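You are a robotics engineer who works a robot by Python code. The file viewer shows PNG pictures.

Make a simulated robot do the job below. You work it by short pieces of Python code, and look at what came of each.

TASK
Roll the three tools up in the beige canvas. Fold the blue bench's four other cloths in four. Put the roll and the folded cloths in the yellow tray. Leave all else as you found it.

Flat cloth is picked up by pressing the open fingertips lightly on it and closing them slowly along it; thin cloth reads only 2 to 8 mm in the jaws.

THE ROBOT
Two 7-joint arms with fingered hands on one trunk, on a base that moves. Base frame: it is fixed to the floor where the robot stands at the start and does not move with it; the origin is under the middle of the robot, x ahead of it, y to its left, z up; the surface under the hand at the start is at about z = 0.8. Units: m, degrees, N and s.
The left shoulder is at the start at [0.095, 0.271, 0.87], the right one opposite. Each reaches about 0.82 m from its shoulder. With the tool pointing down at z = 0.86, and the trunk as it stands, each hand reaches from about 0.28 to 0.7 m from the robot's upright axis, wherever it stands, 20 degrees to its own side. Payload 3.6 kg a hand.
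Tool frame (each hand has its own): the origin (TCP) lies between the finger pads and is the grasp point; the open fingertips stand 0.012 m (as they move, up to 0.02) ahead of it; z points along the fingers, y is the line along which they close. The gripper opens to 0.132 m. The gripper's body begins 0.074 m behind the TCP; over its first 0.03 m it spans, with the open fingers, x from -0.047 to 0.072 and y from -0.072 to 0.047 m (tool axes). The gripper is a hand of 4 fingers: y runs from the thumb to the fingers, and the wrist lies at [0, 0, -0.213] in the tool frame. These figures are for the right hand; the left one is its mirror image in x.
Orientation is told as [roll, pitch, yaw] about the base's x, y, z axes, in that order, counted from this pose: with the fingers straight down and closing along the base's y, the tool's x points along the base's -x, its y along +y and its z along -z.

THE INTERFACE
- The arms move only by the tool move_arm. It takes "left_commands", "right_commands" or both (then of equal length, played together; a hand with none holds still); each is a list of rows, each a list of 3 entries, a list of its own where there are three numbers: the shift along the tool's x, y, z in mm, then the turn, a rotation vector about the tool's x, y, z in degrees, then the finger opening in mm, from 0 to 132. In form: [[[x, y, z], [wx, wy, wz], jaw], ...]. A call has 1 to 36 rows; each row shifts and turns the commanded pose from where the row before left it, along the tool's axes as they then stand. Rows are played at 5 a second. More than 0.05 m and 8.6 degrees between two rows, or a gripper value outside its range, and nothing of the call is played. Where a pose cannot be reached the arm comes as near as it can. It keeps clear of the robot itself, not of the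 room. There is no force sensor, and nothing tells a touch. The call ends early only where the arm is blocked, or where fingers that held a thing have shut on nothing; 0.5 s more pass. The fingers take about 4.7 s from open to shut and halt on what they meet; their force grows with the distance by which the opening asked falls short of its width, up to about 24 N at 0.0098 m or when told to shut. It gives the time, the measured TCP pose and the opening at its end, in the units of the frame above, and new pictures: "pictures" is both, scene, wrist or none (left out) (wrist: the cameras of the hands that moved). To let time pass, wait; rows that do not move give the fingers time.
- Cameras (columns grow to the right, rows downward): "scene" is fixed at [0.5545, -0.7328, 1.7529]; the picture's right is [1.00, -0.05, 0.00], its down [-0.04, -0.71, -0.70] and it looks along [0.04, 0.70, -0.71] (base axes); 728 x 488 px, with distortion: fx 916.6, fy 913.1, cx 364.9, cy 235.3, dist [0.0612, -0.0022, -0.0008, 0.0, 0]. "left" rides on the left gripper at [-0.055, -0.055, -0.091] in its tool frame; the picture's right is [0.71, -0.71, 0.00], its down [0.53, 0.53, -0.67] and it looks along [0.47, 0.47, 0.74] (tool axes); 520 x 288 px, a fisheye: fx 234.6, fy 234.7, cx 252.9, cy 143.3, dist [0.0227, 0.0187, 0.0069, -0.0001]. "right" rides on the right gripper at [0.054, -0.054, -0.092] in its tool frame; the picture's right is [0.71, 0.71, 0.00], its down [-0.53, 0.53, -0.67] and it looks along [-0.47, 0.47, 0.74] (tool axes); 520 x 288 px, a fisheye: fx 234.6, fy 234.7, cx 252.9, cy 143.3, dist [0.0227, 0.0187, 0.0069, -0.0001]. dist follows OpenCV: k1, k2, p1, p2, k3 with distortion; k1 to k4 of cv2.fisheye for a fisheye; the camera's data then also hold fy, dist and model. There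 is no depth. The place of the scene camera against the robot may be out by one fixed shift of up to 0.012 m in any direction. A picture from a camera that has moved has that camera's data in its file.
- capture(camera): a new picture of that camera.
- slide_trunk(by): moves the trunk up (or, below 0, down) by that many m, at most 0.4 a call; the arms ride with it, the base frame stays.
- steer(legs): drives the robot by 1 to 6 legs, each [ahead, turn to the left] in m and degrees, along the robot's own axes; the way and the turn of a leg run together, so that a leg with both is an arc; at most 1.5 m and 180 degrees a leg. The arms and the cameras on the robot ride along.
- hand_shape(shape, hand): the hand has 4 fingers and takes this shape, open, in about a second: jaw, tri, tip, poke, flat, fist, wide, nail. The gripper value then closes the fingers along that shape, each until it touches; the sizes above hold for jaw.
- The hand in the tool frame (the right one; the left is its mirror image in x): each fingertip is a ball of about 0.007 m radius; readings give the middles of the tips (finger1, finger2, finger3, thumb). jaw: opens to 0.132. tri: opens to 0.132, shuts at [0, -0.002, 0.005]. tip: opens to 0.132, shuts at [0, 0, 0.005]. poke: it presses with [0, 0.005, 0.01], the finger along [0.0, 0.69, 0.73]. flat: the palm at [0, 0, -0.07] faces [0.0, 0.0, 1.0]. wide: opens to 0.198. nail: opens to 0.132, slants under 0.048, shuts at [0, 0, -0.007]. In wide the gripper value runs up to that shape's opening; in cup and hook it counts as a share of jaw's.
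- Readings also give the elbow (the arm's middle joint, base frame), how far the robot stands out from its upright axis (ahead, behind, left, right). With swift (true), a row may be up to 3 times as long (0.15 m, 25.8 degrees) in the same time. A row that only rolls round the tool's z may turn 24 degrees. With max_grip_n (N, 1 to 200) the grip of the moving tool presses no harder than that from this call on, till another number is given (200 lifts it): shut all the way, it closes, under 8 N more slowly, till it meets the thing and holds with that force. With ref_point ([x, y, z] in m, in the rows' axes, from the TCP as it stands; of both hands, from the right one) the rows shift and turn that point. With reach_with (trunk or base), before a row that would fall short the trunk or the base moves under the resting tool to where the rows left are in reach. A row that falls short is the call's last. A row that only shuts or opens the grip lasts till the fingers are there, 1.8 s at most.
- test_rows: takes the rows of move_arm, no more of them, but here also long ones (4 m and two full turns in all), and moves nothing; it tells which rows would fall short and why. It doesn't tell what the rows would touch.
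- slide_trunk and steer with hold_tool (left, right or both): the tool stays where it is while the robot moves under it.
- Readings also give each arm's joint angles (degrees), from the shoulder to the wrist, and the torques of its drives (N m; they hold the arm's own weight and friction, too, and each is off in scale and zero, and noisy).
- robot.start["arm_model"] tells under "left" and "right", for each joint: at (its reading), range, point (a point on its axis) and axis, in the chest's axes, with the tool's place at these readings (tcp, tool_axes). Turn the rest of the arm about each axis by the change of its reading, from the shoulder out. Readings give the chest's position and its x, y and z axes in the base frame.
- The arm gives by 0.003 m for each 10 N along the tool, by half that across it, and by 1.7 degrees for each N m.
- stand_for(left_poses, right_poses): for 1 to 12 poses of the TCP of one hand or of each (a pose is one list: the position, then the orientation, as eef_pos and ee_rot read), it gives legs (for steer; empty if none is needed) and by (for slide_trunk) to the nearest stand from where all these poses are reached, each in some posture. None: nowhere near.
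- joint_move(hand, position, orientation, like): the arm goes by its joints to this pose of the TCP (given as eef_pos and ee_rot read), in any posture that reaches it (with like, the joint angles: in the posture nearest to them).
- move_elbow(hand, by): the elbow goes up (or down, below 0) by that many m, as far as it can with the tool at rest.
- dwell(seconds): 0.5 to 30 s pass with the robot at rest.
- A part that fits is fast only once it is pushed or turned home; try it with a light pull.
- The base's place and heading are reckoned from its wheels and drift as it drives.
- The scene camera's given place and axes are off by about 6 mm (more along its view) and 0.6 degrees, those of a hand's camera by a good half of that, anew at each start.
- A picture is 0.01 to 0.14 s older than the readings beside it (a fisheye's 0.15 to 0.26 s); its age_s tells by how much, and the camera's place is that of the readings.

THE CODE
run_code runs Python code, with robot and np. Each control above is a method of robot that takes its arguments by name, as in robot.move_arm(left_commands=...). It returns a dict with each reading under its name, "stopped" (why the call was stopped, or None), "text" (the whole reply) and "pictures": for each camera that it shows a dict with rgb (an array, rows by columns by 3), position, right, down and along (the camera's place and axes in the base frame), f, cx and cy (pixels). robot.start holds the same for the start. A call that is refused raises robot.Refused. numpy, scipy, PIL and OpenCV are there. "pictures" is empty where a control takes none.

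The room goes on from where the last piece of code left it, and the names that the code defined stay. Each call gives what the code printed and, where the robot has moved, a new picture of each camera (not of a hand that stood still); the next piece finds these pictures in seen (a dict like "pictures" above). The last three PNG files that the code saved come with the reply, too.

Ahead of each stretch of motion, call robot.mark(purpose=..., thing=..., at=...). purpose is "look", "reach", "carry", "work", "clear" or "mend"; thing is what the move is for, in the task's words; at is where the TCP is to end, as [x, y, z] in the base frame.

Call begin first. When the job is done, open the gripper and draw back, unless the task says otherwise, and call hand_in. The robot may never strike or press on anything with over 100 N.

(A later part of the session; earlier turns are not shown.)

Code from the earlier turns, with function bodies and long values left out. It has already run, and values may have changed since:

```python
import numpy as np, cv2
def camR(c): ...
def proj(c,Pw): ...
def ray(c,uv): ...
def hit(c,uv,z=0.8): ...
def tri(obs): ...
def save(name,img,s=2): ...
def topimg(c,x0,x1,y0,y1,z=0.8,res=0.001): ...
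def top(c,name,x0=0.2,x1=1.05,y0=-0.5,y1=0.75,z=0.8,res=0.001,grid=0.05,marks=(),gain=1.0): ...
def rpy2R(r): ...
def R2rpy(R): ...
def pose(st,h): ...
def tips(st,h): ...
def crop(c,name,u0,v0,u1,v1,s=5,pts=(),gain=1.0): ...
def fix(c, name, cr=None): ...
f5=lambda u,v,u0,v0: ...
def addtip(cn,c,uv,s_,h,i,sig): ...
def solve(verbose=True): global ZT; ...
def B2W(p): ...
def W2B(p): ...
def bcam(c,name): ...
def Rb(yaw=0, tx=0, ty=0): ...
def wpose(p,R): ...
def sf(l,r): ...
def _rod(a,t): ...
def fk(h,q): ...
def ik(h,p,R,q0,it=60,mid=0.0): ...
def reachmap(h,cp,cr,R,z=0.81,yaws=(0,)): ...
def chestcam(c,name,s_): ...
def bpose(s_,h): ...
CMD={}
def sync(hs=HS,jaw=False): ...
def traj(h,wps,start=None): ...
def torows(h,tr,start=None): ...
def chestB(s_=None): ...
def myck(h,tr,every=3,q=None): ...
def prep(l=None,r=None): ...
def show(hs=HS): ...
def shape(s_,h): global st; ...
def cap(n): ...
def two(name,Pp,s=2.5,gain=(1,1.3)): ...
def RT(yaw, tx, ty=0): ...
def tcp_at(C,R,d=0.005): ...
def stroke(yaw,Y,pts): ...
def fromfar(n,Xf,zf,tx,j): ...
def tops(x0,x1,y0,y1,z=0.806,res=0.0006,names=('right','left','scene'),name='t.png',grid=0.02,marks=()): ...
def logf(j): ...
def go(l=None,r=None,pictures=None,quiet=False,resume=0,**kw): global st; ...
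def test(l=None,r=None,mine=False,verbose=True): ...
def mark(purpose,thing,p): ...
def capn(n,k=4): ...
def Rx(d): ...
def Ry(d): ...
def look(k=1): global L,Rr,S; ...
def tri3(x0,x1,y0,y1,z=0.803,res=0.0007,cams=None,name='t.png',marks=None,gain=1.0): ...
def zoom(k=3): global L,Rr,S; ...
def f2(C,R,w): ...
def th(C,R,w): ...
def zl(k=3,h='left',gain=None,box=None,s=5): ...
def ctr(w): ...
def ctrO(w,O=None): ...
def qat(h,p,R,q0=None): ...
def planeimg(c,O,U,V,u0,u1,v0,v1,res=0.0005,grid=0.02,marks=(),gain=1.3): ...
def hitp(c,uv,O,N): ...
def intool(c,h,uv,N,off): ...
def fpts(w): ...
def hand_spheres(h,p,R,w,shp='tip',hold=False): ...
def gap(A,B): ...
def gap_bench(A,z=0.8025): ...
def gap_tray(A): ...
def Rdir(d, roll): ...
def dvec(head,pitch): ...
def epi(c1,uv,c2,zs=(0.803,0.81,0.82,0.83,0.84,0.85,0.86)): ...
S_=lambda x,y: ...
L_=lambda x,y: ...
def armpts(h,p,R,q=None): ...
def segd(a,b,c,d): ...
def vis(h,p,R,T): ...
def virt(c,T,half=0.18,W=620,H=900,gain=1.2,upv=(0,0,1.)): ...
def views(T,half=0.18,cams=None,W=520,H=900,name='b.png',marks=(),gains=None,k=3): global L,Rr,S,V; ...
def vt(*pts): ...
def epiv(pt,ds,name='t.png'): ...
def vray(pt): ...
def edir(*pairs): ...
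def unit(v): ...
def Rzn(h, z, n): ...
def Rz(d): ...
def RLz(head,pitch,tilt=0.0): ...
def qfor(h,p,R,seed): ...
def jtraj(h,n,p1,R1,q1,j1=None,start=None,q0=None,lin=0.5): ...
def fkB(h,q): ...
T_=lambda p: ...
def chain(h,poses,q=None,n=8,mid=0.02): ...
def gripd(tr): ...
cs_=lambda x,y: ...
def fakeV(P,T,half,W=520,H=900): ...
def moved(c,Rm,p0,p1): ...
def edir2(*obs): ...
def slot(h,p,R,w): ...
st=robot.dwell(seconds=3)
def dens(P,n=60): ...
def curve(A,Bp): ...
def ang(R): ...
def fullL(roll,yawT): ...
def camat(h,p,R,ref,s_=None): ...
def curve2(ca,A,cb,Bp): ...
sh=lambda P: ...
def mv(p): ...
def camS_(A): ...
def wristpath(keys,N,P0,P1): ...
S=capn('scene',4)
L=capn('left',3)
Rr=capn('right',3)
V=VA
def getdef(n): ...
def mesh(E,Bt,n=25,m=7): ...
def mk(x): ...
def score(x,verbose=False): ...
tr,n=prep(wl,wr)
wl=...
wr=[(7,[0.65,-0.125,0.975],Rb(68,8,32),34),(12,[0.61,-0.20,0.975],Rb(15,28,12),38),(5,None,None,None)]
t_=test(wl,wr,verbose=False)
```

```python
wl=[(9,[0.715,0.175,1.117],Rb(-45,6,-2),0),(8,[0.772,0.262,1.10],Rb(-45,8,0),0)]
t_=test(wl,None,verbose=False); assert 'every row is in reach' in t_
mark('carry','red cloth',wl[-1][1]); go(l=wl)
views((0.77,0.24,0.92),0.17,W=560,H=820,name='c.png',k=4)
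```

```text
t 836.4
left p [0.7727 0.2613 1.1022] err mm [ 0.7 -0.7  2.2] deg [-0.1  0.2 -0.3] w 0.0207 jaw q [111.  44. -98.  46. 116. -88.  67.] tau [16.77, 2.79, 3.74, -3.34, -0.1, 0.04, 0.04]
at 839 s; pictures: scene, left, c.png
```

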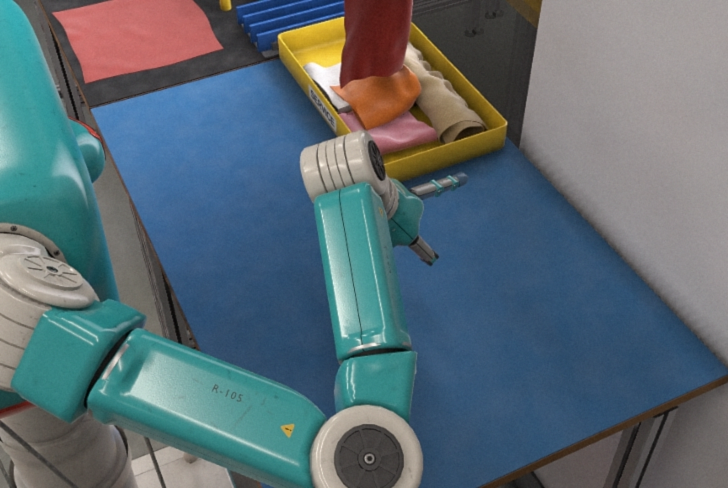

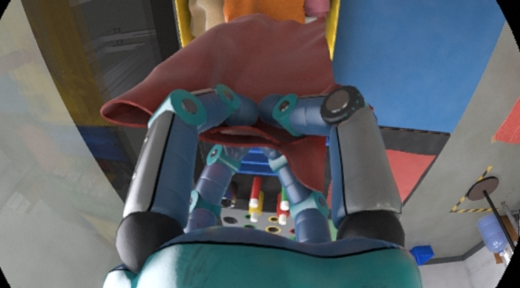

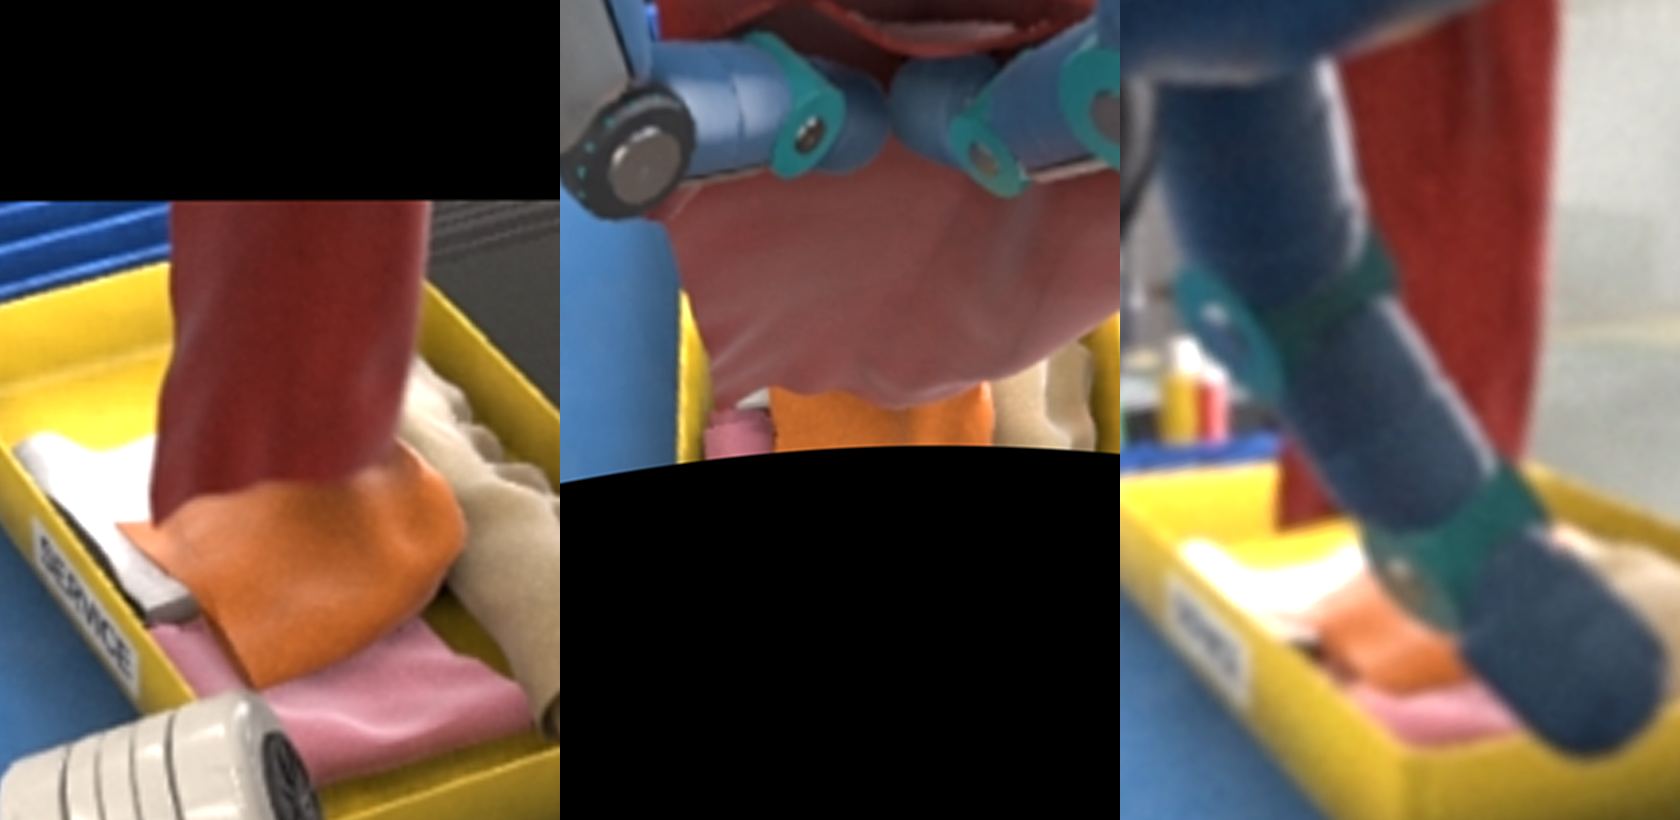

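```python
print('near corner',vt((156,527),(1280,528)))
print(curve([(156,527),(200,496),(260,484),(340,483),(385,462),(397,440)],[(712,410),(770,386),(830,392),(890,408),(940,398),(990,380),(1050,345)]))
print('orange near fold corner',vt((255,688),(1378,695)), 'orange near end',vt((118,523),(1300,622)))
print(curve([(1530,440),(1540,300),(1555,130)],[(397,440),(412,350),(425,270),(430,205)]))
print(curve([(990,400),(992,430)],[(400,440),(445,480),(465,520),(455,565),(435,590)]))
print(curve([(772,400),(773,440)],[(118,523),(195,590),(255,688)]))
```

```text
near corner (array([0.717 , 0.2455, 0.8736]), array([0.0017, 0.0017]))
(156, 527) (array([0.7184, 0.2534, 0.8676]), array([0.0002, 0.0002]))
(200, 496) (array([0.742 , 0.2602, 0.872 ]), array([0., 0.]))
(260, 484) (array([0.7686, 0.2573, 0.872 ]), array([0.0002, 0.0002]))
(340, 483) (array([0.8051, 0.2534, 0.864 ]), array([0.0001, 0.0001]))
(385, 462) (array([0.8303, 0.2602, 0.8632]), array([0.0002, 0.0002]))
(397, 440) (array([0.8358, 0.2606, 0.8728]), array([0.0001, 0.0001]))
[[0.7184 0.2534 0.8676]
 [0.742  0.2602 0.872 ]
 [0.7686 0.2573 0.872 ]
 [0.8051 0.2534 0.864 ]
 [0.8303 0.2602 0.8632]
 [0.8358 0.2606 0.8728]]
orange near fold corner (array([0.7388, 0.1949, 0.8166]), array([0.0017, 0.0017])) orange near end (array([0.7561, 0.3592, 0.7918]), array([0.0106, 0.0106]))
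(1530, 440) (array([0.8938, 0.3509, 0.8774]), array([0., 0.]))
(1540, 300) (array([0.836 , 0.241 , 0.9631]), array([0., 0.]))
(1555, 130) (array([0.7886, 0.15  , 1.032 ]), array([0.0005, 0.0005]))
[[0.8938 0.3509 0.8774]
 [0.836  0.241  0.9631]
 [0.7886 0.15   1.032 ]]
(990, 400) (array([0.8488, 0.2571, 0.8588]), array([0., 0.]))
(992, 430) (array([0.8614, 0.2489, 0.8121]), array([0., 0.]))
[[0.8488 0.2571 0.8588]
 [0.8614 0.2489 0.8121]]
(772, 400) (array([0.7352, 0.2626, 0.828 ]), array([0.0002, 0.0002]))
(773, 440) (array([0.7361, 0.2405, 0.8267]), array([0.0001, 0.0001]))
[[0.7352 0.2626 0.828 ]
 [0.7361 0.2405 0.8267]]
at 839 s; pictures: none, as the robot has not moved
```

```python
wl=[(4,[0.766,0.250,1.079],Rb(-45,7,-1),0),(5,[0.762,0.195,1.058],Rb(-45,6,-5),0),(6,[0.759,0.135,1.016],Rb(-45,5,-9),0)]
t_=test(wl,None,verbose=False); assert 'every row is in reach' in t_
mark('work','red cloth',[0.757,0.068,0.942]); go(l=wl)
views((0.77,0.18,0.90),0.17,W=560,H=820,name='c.png',k=4)
```

```text
t 841.9
left p [0.7598 0.1338 1.0185] err mm [ 0.8 -1.2  2.5] deg [-0.   0.  -0.1] w 0.0207 jaw q [105.  36. -95.  53. 118. -77.  80.] tau [17.26, 4.13, 4.52, -2.84, 0.12, 0.06, 0.03]
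at 842 s; pictures: scene, left, c.png
```

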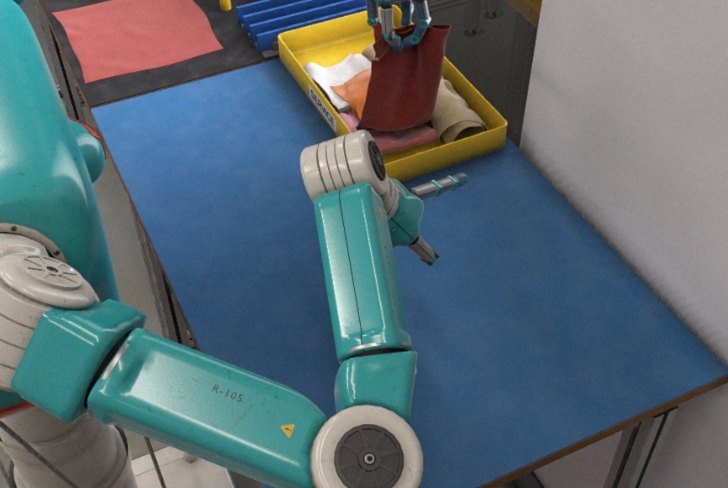

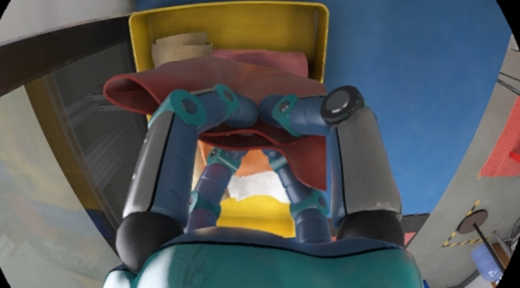

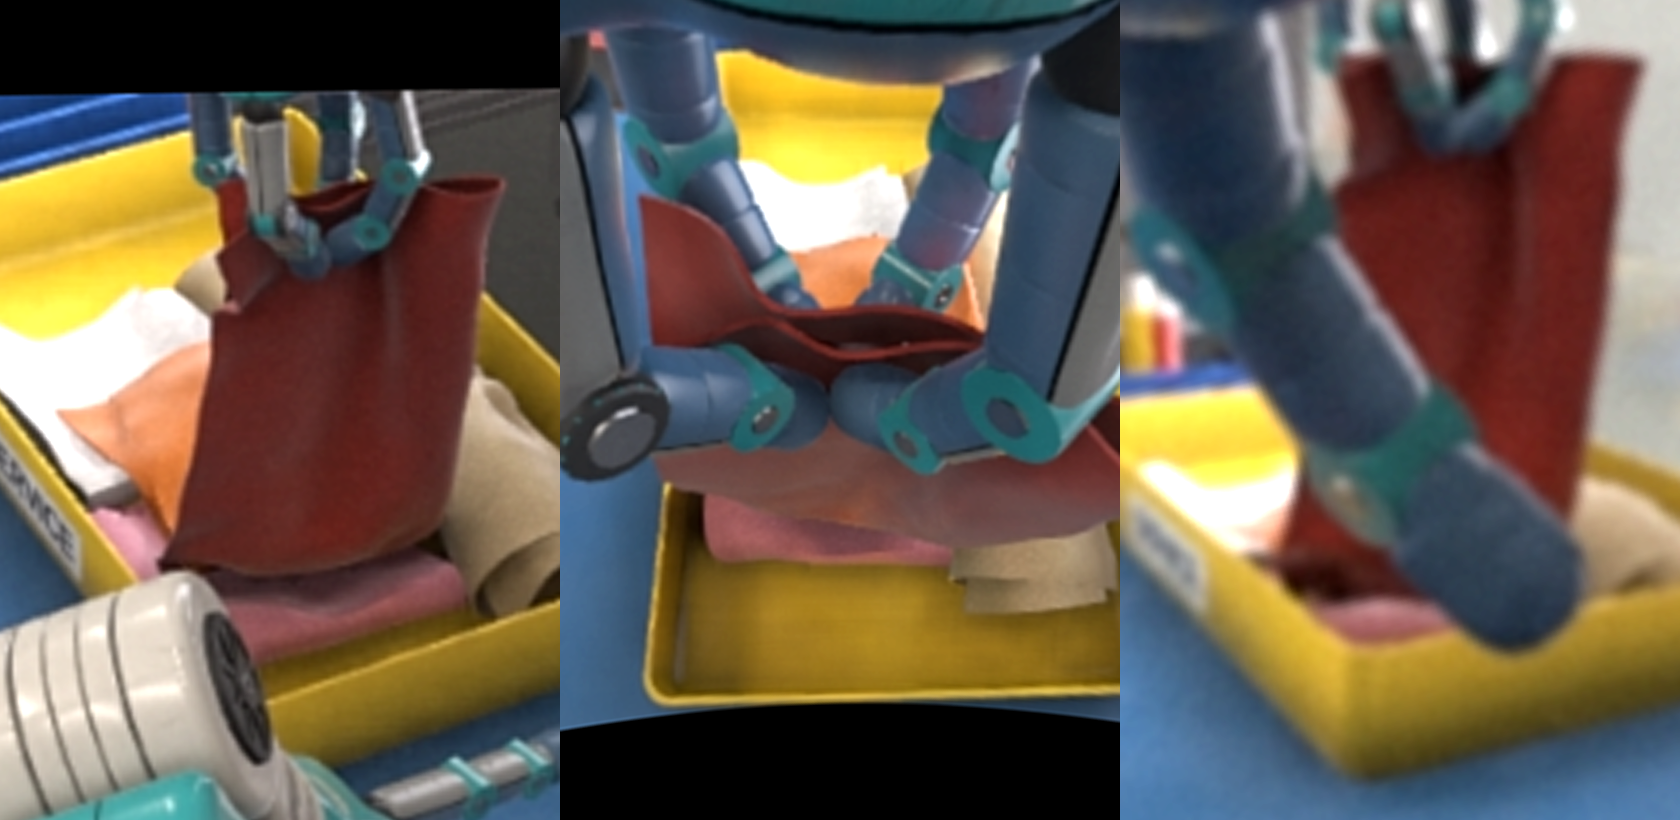

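```python
print('near corner',vt((160,566),(1278,560)))
print(curve([(1283,545),(1295,500),(1300,465)],[(160,566),(178,535),(192,460),(207,380),(214,320)]))
print(curve([(1572,520),(1590,420),(1608,280),(1620,160)],[(420,545),(445,510),(460,420),(475,320),(490,225),(505,180)]))
print(curve([(190,570),(250,575),(320,570),(380,558),(430,535)],[(662,470),(700,492),(780,505),(860,525),(930,542),(1020,540),(1100,520)]))
views((0.75,0.2,0.84),0.07,W=620,H=620,name='c.png',cams=(S,L,Rr),gains=(1.6,1.4,1.3))
```

```text
near corner (array([0.7093, 0.1683, 0.8477]), array([0.0009, 0.0009]))
(1283, 545) (array([0.7129, 0.1694, 0.8532]), array([0., 0.]))
(1295, 500) (array([0.7156, 0.1625, 0.8734]), array([0., 0.]))
(1300, 465) (array([0.7166, 0.1593, 0.8881]), array([0.0001, 0.0001]))
[[0.7129 0.1694 0.8532]
 [0.7156 0.1625 0.8734]
 [0.7166 0.1593 0.8881]]
(1572, 520) (array([0.8285, 0.1397, 0.8557]), array([0.001, 0.001]))
(1590, 420) (array([0.7872, 0.0698, 0.9178]), array([0.0004, 0.0004]))
(1608, 280) (array([ 0.7401, -0.0035,  0.9768]), array([0., 0.]))
(1620, 160) (array([ 0.711 , -0.0467,  1.0098]), array([0., 0.]))
[[ 0.8285  0.1397  0.8557]
 [ 0.7872  0.0698  0.9178]
 [ 0.7401 -0.0035  0.9768]
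 [ 0.711  -0.0467  1.0098]]
(190, 570) (array([0.7164, 0.1569, 0.851 ]), array([0.0003, 0.0003]))
(250, 575) (array([0.744 , 0.1565, 0.8388]), array([0.0001, 0.0001]))
(320, 570) (array([0.7746, 0.1509, 0.8344]), array([0.0004, 0.0004]))
(380, 558) (array([0.7998, 0.1446, 0.8364]), array([0.0004, 0.0004]))
(430, 535) (array([0.8195, 0.138 , 0.8463]), array([0.0001, 0.0001]))
[[0.7164 0.1569 0.851 ]
 [0.744  0.1565 0.8388]
 [0.7746 0.1509 0.8344]
 [0.7998 0.1446 0.8364]
 [0.8195 0.138  0.8463]]
at 842 s; pictures: c.png
```

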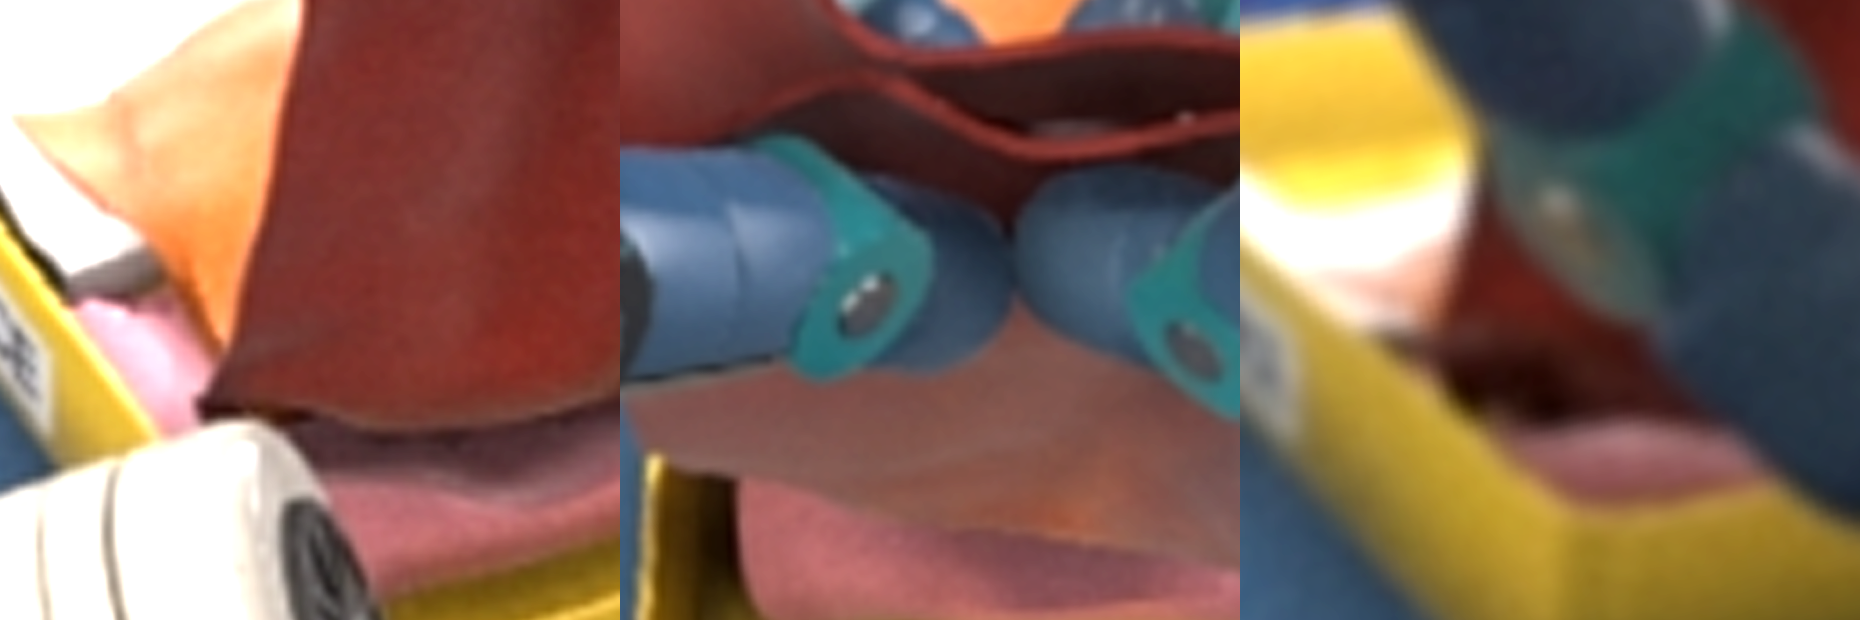

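```python
S=capn('scene',8); Rr=capn('right',8); L=capn('left',4)
views((0.735,0.185,0.835),0.05,W=760,H=700,name='c.png',cams=(S,Rr),gains=(1.7,1.6),marks=[(0.709,0.168,0.848),(0.709,0.215,0.83),(0.722,0.213,0.828),(0.735,0.205,0.825),(0.74,0.19,0.82),(0.72,0.19,0.817)])
```

```text
at 842 s; pictures: c.png
```

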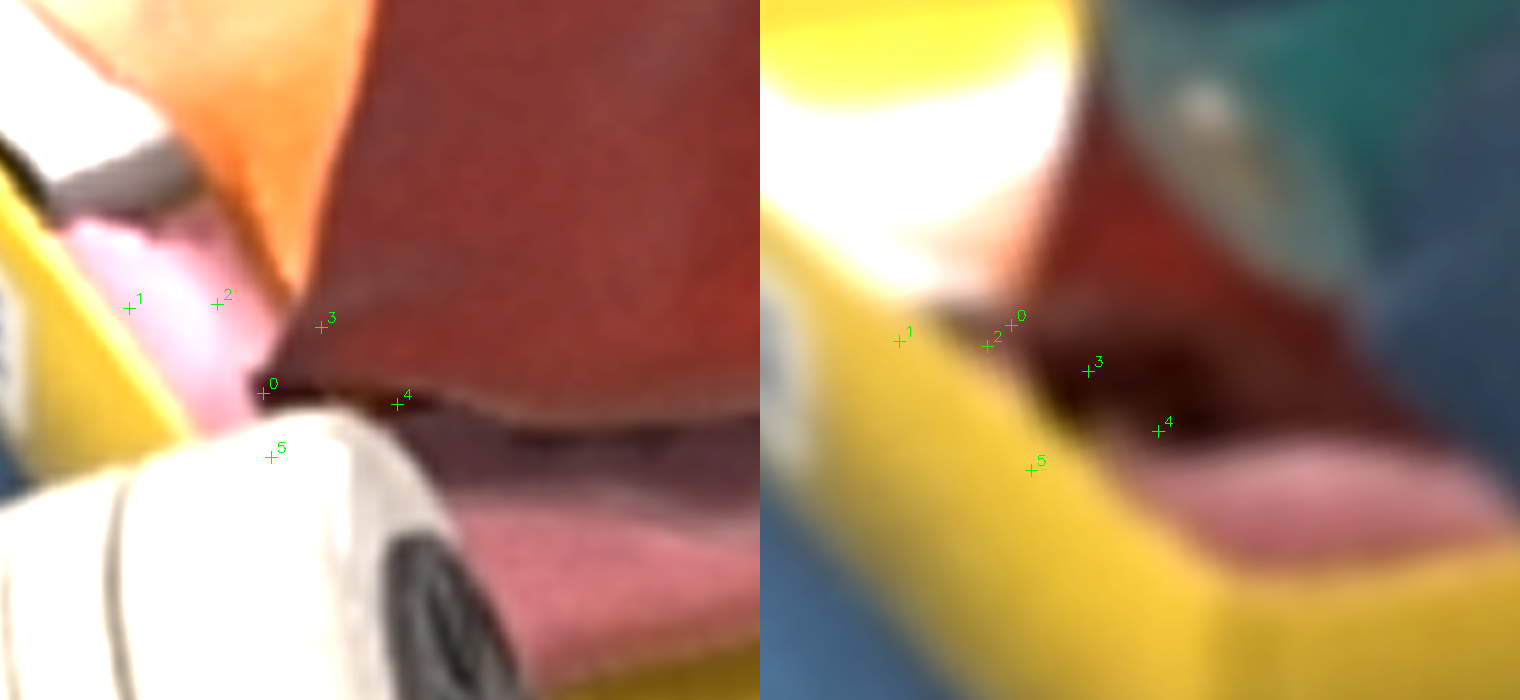

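```python
wl=[(5,[0.758,0.085,0.99],Rb(-43,5,-9),0),(6,[0.757,0.055,0.943],Rb(-41,4,-9),0)]
t_=test(wl,None,verbose=False); assert 'every row is in reach' in t_
B=hand_spheres('right',*CMD['right'],'tip'); print(gap(hand_spheres('left',wl[-1][1],wl[-1][2],4,'jaw'),B))
go(l=wl)
views((0.76,0.13,0.86),0.12,W=620,H=720,name='c.png',k=5)
```

```text
0.15981326437409457
t 845.0
left p [0.757  0.0542 0.9448] err mm [ 0.  -0.8  1.8] deg [-0.3 -0.  -0.3] w 0.0207 jaw q [101.  22. -96.  45. 118. -72.  87.] tau [18.5, 4.77, 3.44, -2.38, -0.04, 0.04, 0.15]
at 845 s; pictures: scene, left, c.png
```

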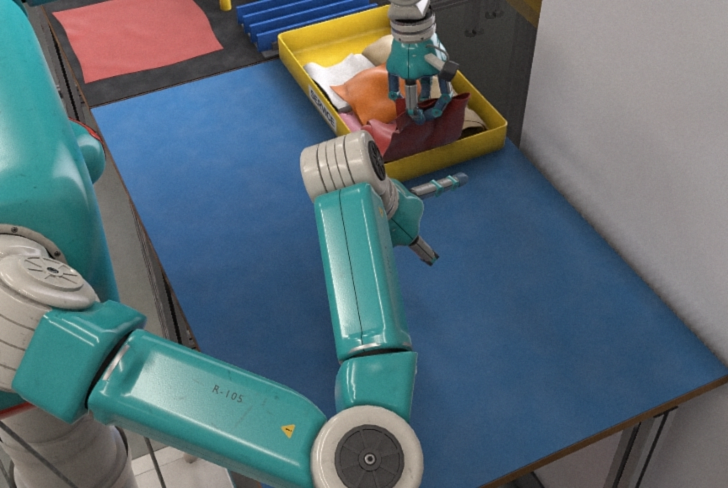

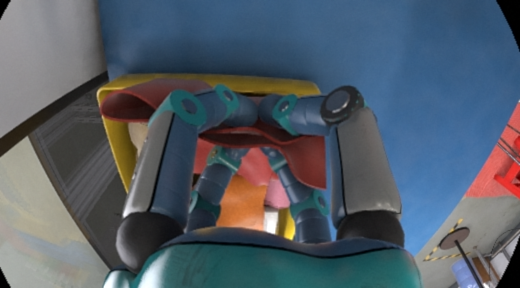

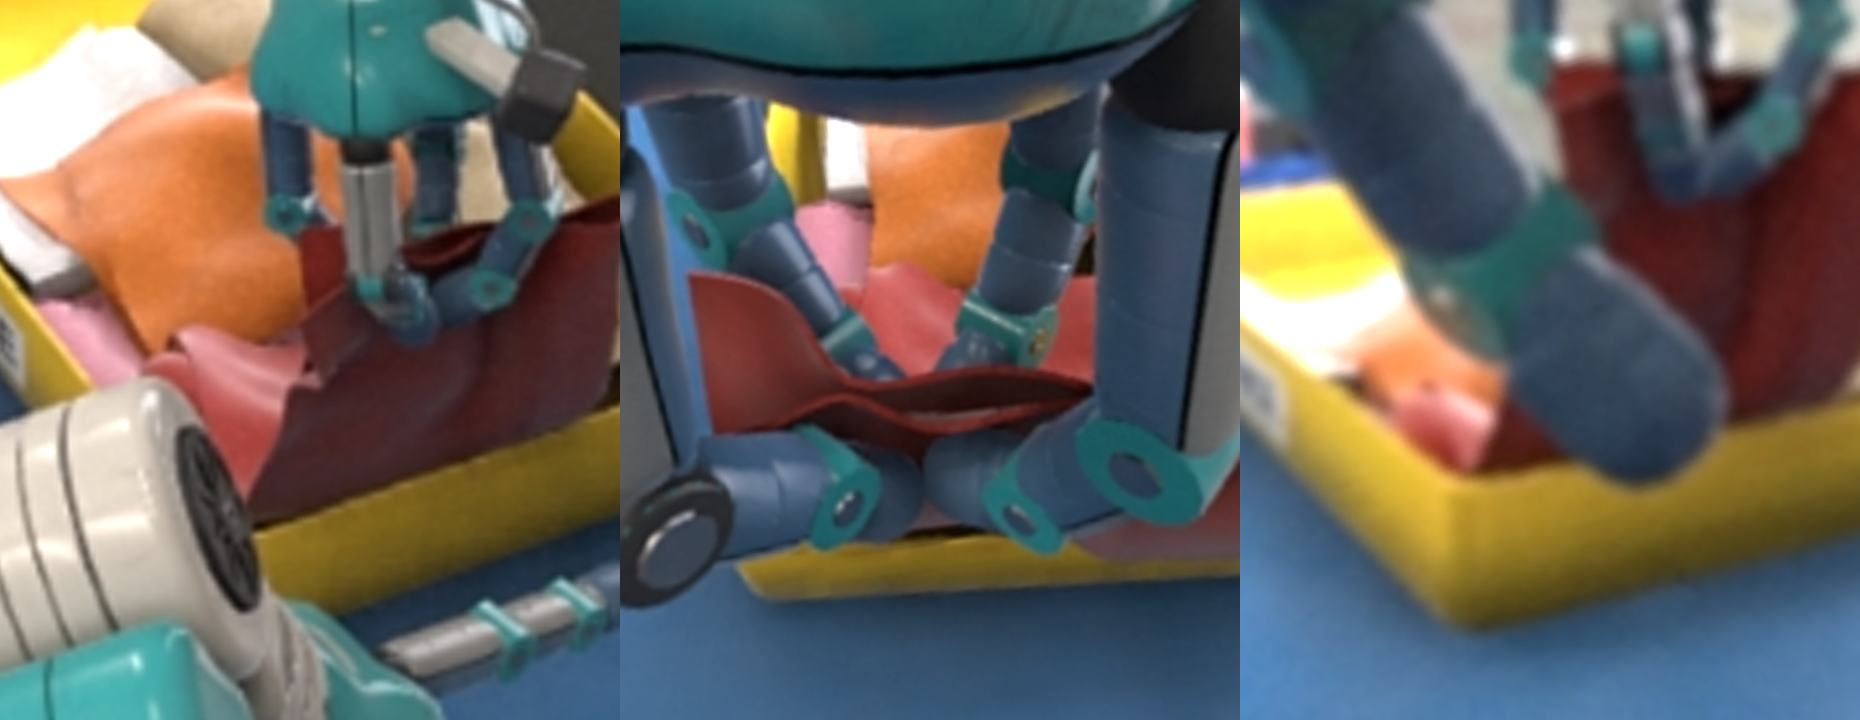

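```python
print(vt((180,330),(868,272)),vt((205,325),(908,263)),vt((143,365),(843,291)))
print(curve([(945,284),(965,290),(1075,279),(1092,277)],[(205,325),(260,345),(300,330),(400,310),(480,290)]))
for uv in [(945,284),(1075,279),(1092,277)]:
    print([np.round(hit(V[1],(uv[0]-620,uv[1]),z),3) for z in (0.825,0.835,0.845)])
print(curve([(1478,468),(1500,420)],[(250,500),(275,440),(290,390)]))
views((0.76,0.17,0.83),0.075,W=760,H=700,name='c.png',cams=(S,L),gains=(1.3,1.2))
```

```text
(array([0.7372, 0.1832, 0.8448]), array([0.0005, 0.0005])) (array([0.7531, 0.1979, 0.8323]), array([0.0016, 0.0016])) (array([0.7253, 0.1875, 0.8299]), array([0.0003, 0.0003]))
(945, 284) (array([0.7686, 0.2007, 0.8177]), array([0.0001, 0.0001]))
(965, 290) (array([0.7781, 0.2053, 0.808 ]), array([0.0002, 0.0002]))
(1075, 279) (array([0.8397, 0.2405, 0.7741]), array([0.0001, 0.0001]))
(1092, 277) (array([0.8514, 0.2479, 0.7667]), array([0.0001, 0.0001]))
[[0.7686 0.2007 0.8177]
 [0.7781 0.2053 0.808 ]
 [0.8397 0.2405 0.7741]
 [0.8514 0.2479 0.7667]]
[array([0.768, 0.194, 0.825]), array([0.768, 0.185, 0.835]), array([0.767, 0.177, 0.845])]
[array([0.824, 0.195, 0.825]), array([0.821, 0.187, 0.835]), array([0.818, 0.178, 0.845])]
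[array([0.832, 0.196, 0.825]), array([0.828, 0.187, 0.835]), array([0.825, 0.179, 0.845])]
(1478, 468) (array([0.7165, 0.0918, 0.8442]), array([0.0014, 0.0014]))
(1500, 420) (array([0.7179, 0.0826, 0.8626]), array([0., 0.]))
[[0.7165 0.0918 0.8442]
 [0.7179 0.0826 0.8626]]
at 845 s; pictures: c.png
```

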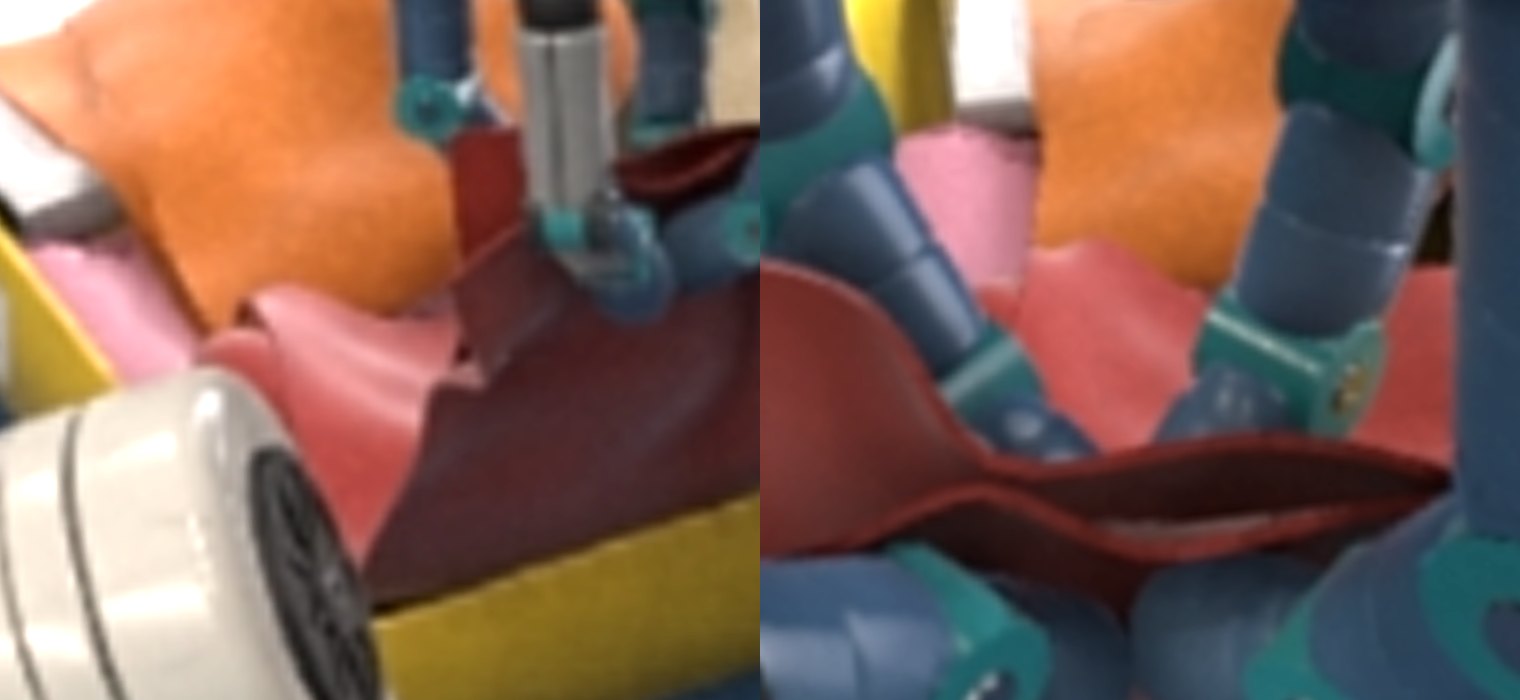

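```python
views((0.77,0.06,0.96),0.085,W=620,H=620,name='c.png',cams=(S,L,Rr),gains=(1.5,1.3,1.3),marks=[bpose(st,'left')[0]])
```

```text
at 845 s; pictures: c.png
```

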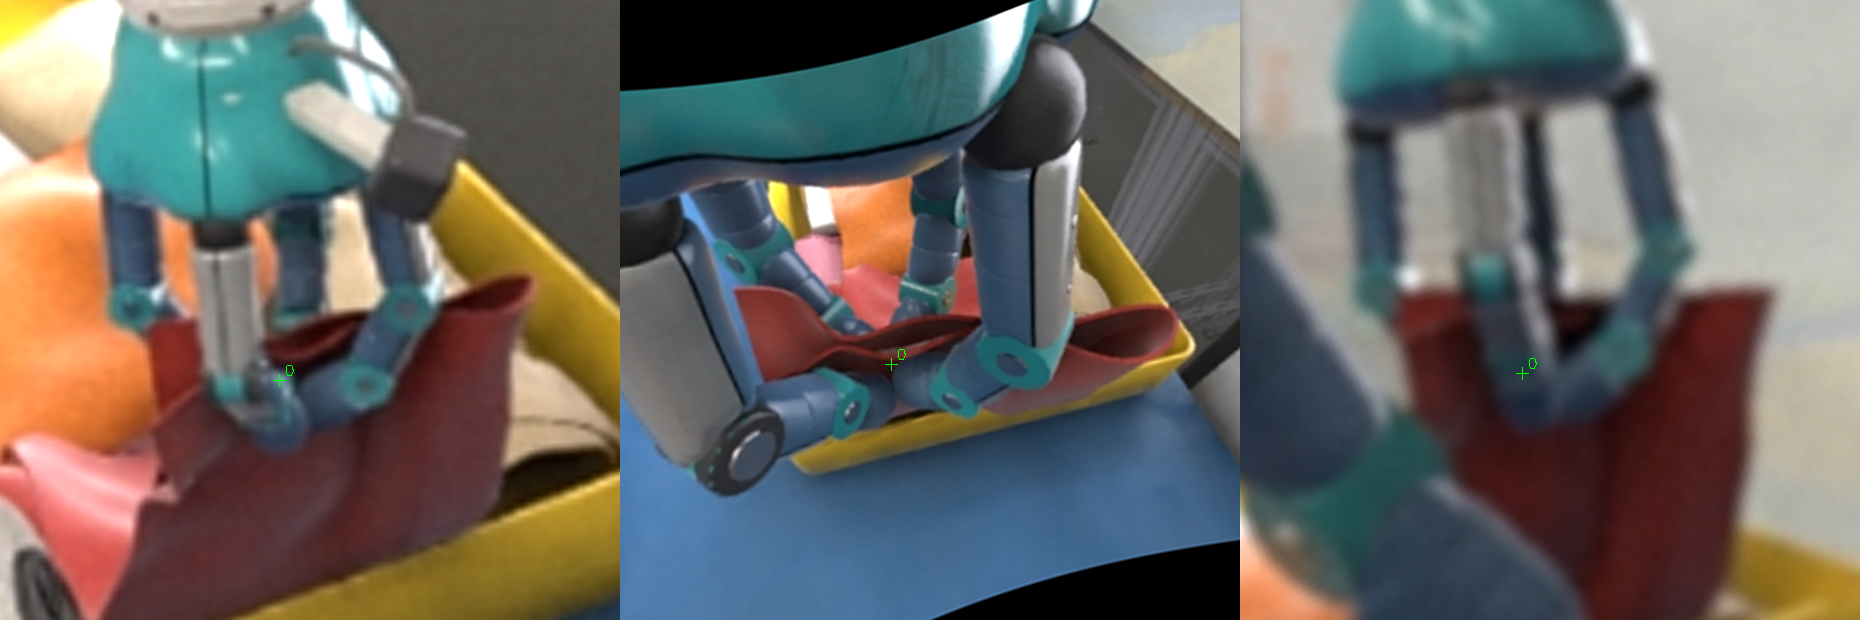

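```python
p,R=bpose(st,'left')[:2]
for a in [((533,280),(1177,313),(1775,290)),((153,325),(735,288),(1400,295))]:
    q,e=vt(*a); print(q,e,np.round((q-p)*1e3))
RF=Rb(-45,0,-40)
wl=[(5,[0.760,0.092,0.936],Rb(-43,3,-17),0),(5,[0.763,0.135,0.905],Rb(-44,2,-28),0),(4,[0.765,0.163,0.876],Rb(-45,1,-36),0),(4,[0.766,0.177,0.856],RF,0)]
tr,n=prep(wl,None)
print([round(gap_tray(hand_spheres('left',*x,'jaw')),3) for x in tr['left']])
_=test(wl+[(5,None,RF,30),(5,[0.766,0.21,0.872],RF,32),(6,[0.74,0.25,0.96],Rb(-45,5,-25),45)],None)
```

```text
[0.832  0.041  0.9625] [0.0027 0.0021 0.0024] [ 75. -13.  18.]
[0.7244 0.0666 0.9688] [0.0013 0.0041 0.0031] [-33.  12.  24.]
[np.float64(0.073), np.float64(0.072), np.float64(0.071), np.float64(0.07), np.float64(0.07), np.float64(0.069), np.float64(0.067), np.float64(0.065), np.float64(0.064), np.float64(0.065), np.float64(0.058), np.float64(0.051), np.float64(0.045), np.float64(0.041), np.float64(0.037), np.float64(0.035), np.float64(0.033), np.float64(0.033)]
left rows 34 max step 21.1 mm 3.1 deg
every row is in reach
left fingertips at the last pose, as now bent (base frame): [[0.6, 0.505, 0.964], [0.597, 0.515, 0.96], [0.588, 0.51, 0.96], [0.589, 0.498, 0.964]]
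at 845 s; pictures: scene
```

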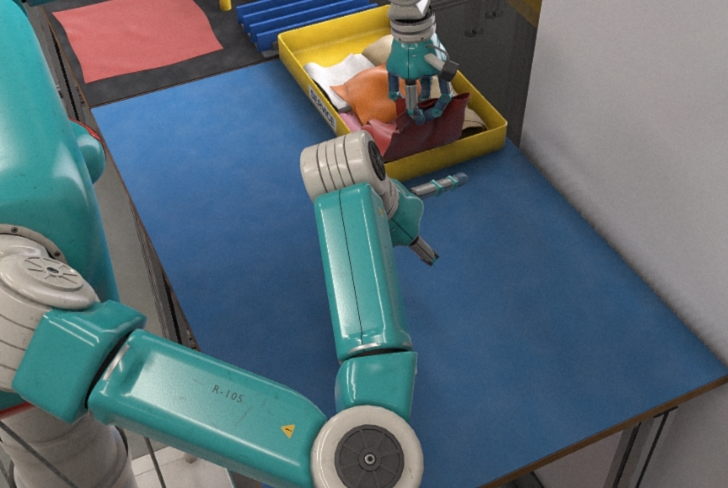

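```python
RF=Rb(-39,0,-40)
wl=[(5,[0.758,0.092,0.936],Rb(-40,3,-17),0),(5,[0.759,0.135,0.905],Rb(-39,2,-28),0),(4,[0.76,0.162,0.876],Rb(-39,1,-36),0),(4,[0.76,0.175,0.856],RF,0)]
t_=test(wl,None,verbose=False); assert 'every row is in reach' in t_
mark('work','red cloth',wl[-1][1]); go(l=wl)
views((0.77,0.15,0.84),0.11,W=620,H=720,name='c.png',k=5)
```

```text
t 849.1
left p [0.7606 0.1739 0.8584] err mm [ 0.6 -1.1  2.4] deg [ 0.1 -0.1 -0.1] w 0.0205 jaw q [ 76.  37. -79.  41. 134. -68.  55.] tau [17.18, 5.34, 3.79, -0.95, 0.32, 0.13, 0.13]
at 849 s; pictures: scene, left, c.png
```

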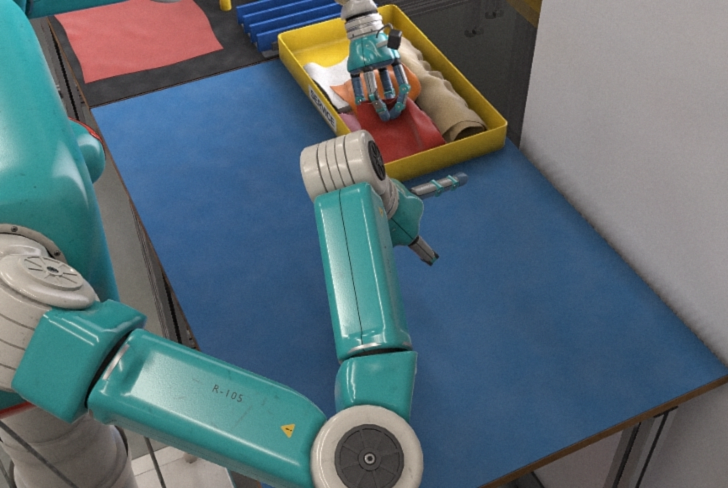

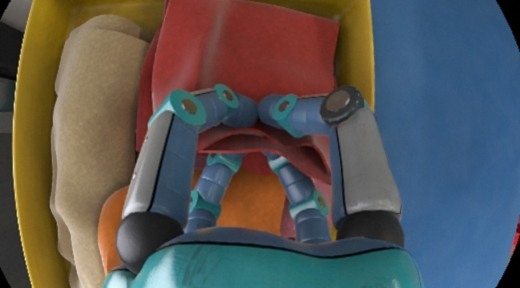

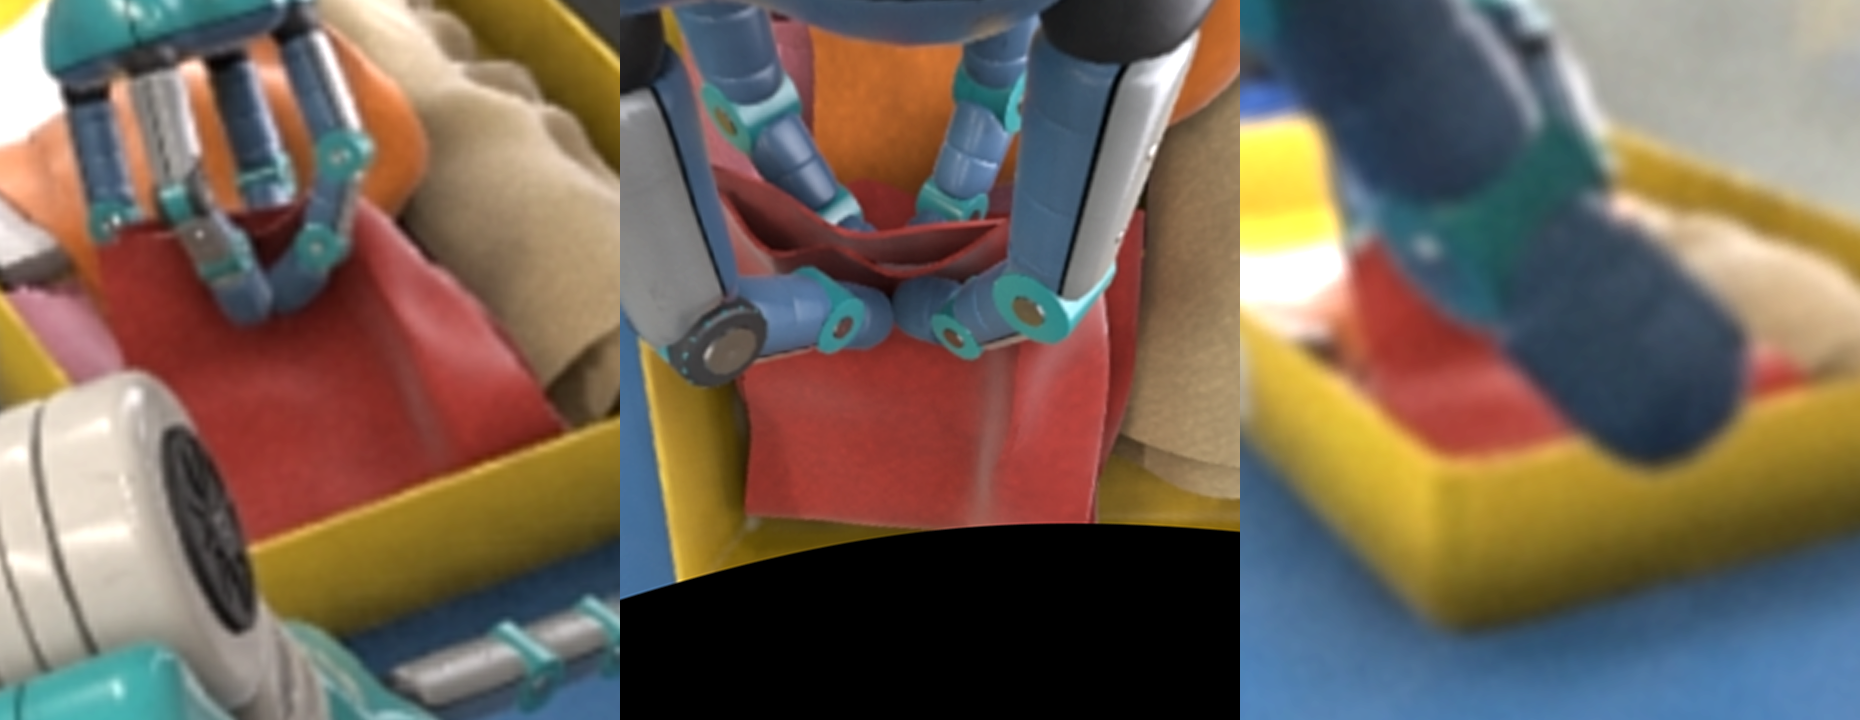

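```python
for nm,uv,z in [('fold near',(748,515),0.822),('fold far',(1090,522),0.822),('lower far corner',(1143,212),0.825),('lower end mid',(880,182),0.835),('top far edge',(1106,330),0.85),('top near edge',(745,385),0.84)]:
    print(nm,np.round(hit(V[1],(uv[0]-620,uv[1]),z),3))
print(curve([(1106,330),(1107,400),(1097,480)],[(365,205),(420,260),(480,340),(565,428)]))
print(curve([(1143,212),(1138,300),(1125,400)],[(400,235),(440,272),(500,330),(565,428)]))
print(curve([(745,385),(750,440)],[(98,250),(105,330),(130,372),(200,470)]))
print(vt((98,248),(1352,255)))
```

```text
fold near [0.702 0.087 0.822]
fold far [0.83  0.084 0.822]
lower far corner [0.838 0.195 0.825]
lower end mid [0.755 0.202 0.835]
top far edge [0.819 0.161 0.85 ]
top near edge [0.713 0.142 0.84 ]
(1106, 330) (array([0.8239, 0.1589, 0.8377]), array([0., 0.]))
(1107, 400) (array([0.8311, 0.1328, 0.8252]), array([0., 0.]))
(1097, 480) (array([0.8267, 0.1069, 0.8331]), array([0., 0.]))
[[0.8239 0.1589 0.8377]
 [0.8311 0.1328 0.8252]
 [0.8267 0.1069 0.8331]]
(1143, 212) (array([0.841 , 0.1957, 0.8178]), array([0., 0.]))
(1138, 300) (array([0.8407, 0.1668, 0.8208]), array([0., 0.]))
(1125, 400) (array([0.8469, 0.1262, 0.8032]), array([0.0002, 0.0002]))
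[[0.841  0.1957 0.8178]
 [0.8407 0.1668 0.8208]
 [0.8469 0.1262 0.8032]]
(745, 385) (array([0.7151, 0.1435, 0.8453]), array([0., 0.]))
(750, 440) (array([0.7148, 0.1258, 0.8444]), array([0.0001, 0.0001]))
[[0.7151 0.1435 0.8453]
 [0.7148 0.1258 0.8444]]
(array([0.724 , 0.1983, 0.8669]), array([0.0017, 0.0017]))
at 849 s; pictures: none, as the robot has not moved
```

```python
p0=CMD['left'][0].copy()
wl=[(2,p0+[0.005,0.001,0],RF,0),(5,p0+[0.006,0.003,0.001],RF,30),(5,p0+[0.006,0.036,0.02],RF,32),(7,[0.755,0.245,0.955],Rb(-42,4,-32),50)]
t_=test(wl,None,verbose=False); assert 'every row is in reach' in t_
mark('clear','red cloth',wl[-1][1]); go(l=wl)
views((0.77,0.17,0.83),0.12,W=620,H=720,name='c.png',k=5)
```

```text
t 853.8
left p [0.756  0.2448 0.9572] err mm [ 1.  -0.2  2.2] deg [-0.1 -0.  -0.2] w 0.0484 jaw q [ 85.  53. -82.  56. 129. -71.  60.] tau [16.65, 5.28, 5.1, -1.48, 0.29, 0.05, 0.09]
at 854 s; pictures: scene, left, c.png
```

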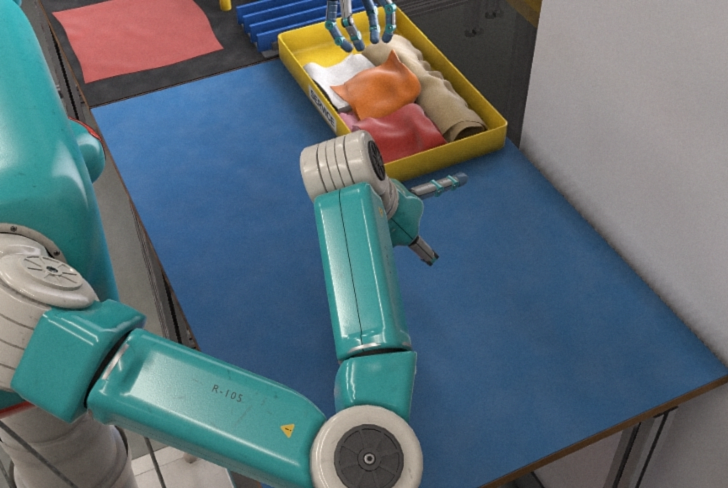

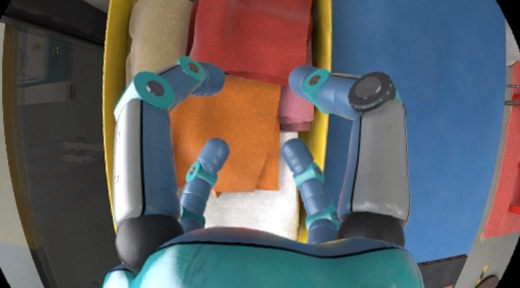

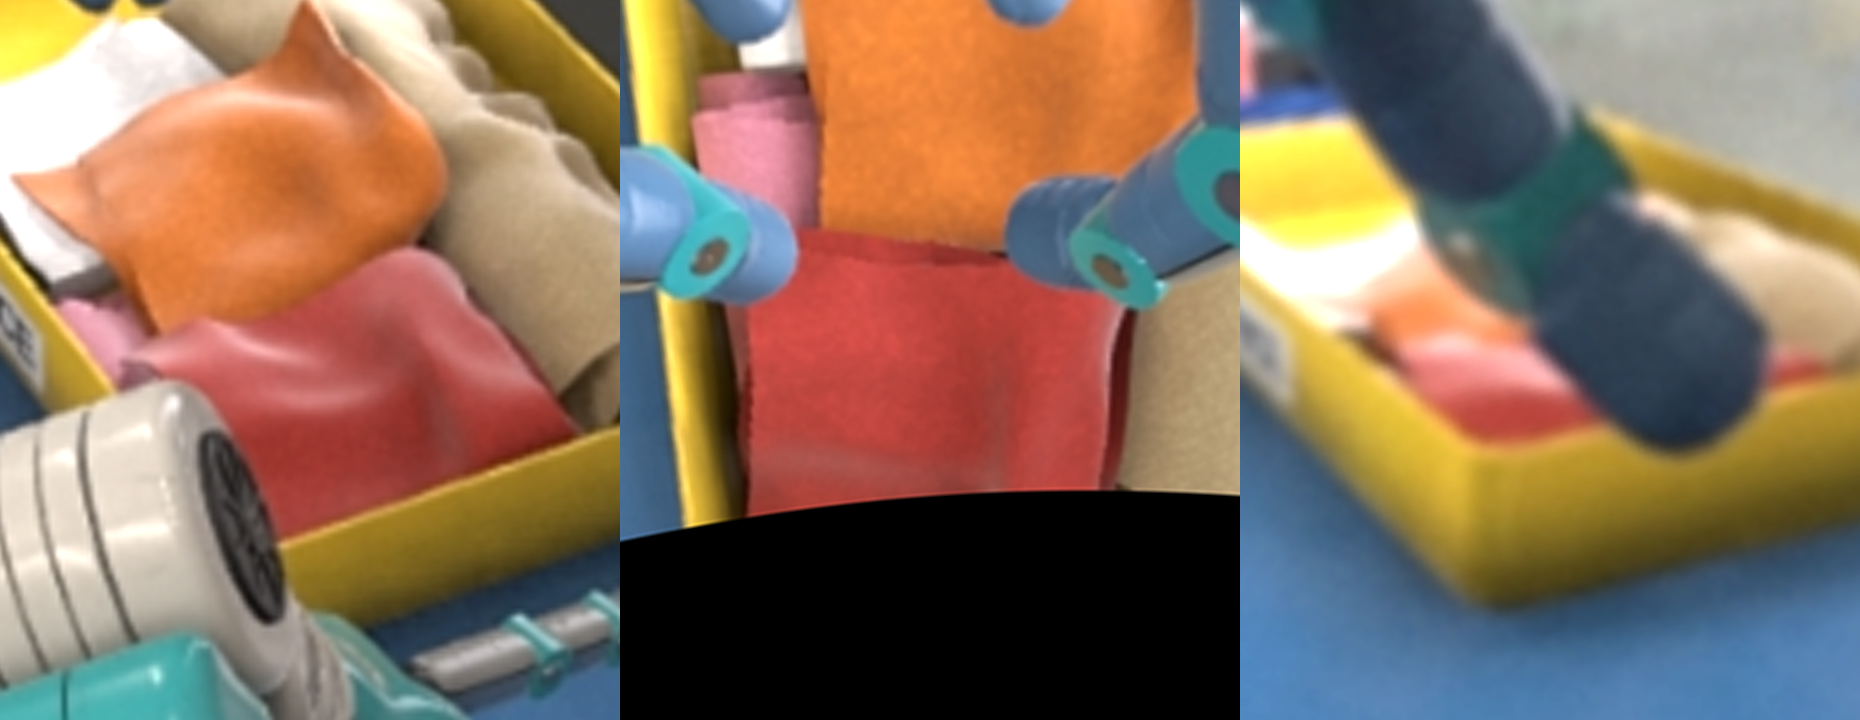

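```python
S=capn('scene',8); L=capn('left',6)
tri3(0.66,0.95,0.04,0.47,z=0.835,res=0.0005,gain=1.0,cams=(S,L))
views((0.79,0.28,0.84),0.12,W=800,H=760,name='c.png',cams=(S,L),gains=(1.1,1.0))
```

```text
at 854 s; pictures: t.png, c.png
```

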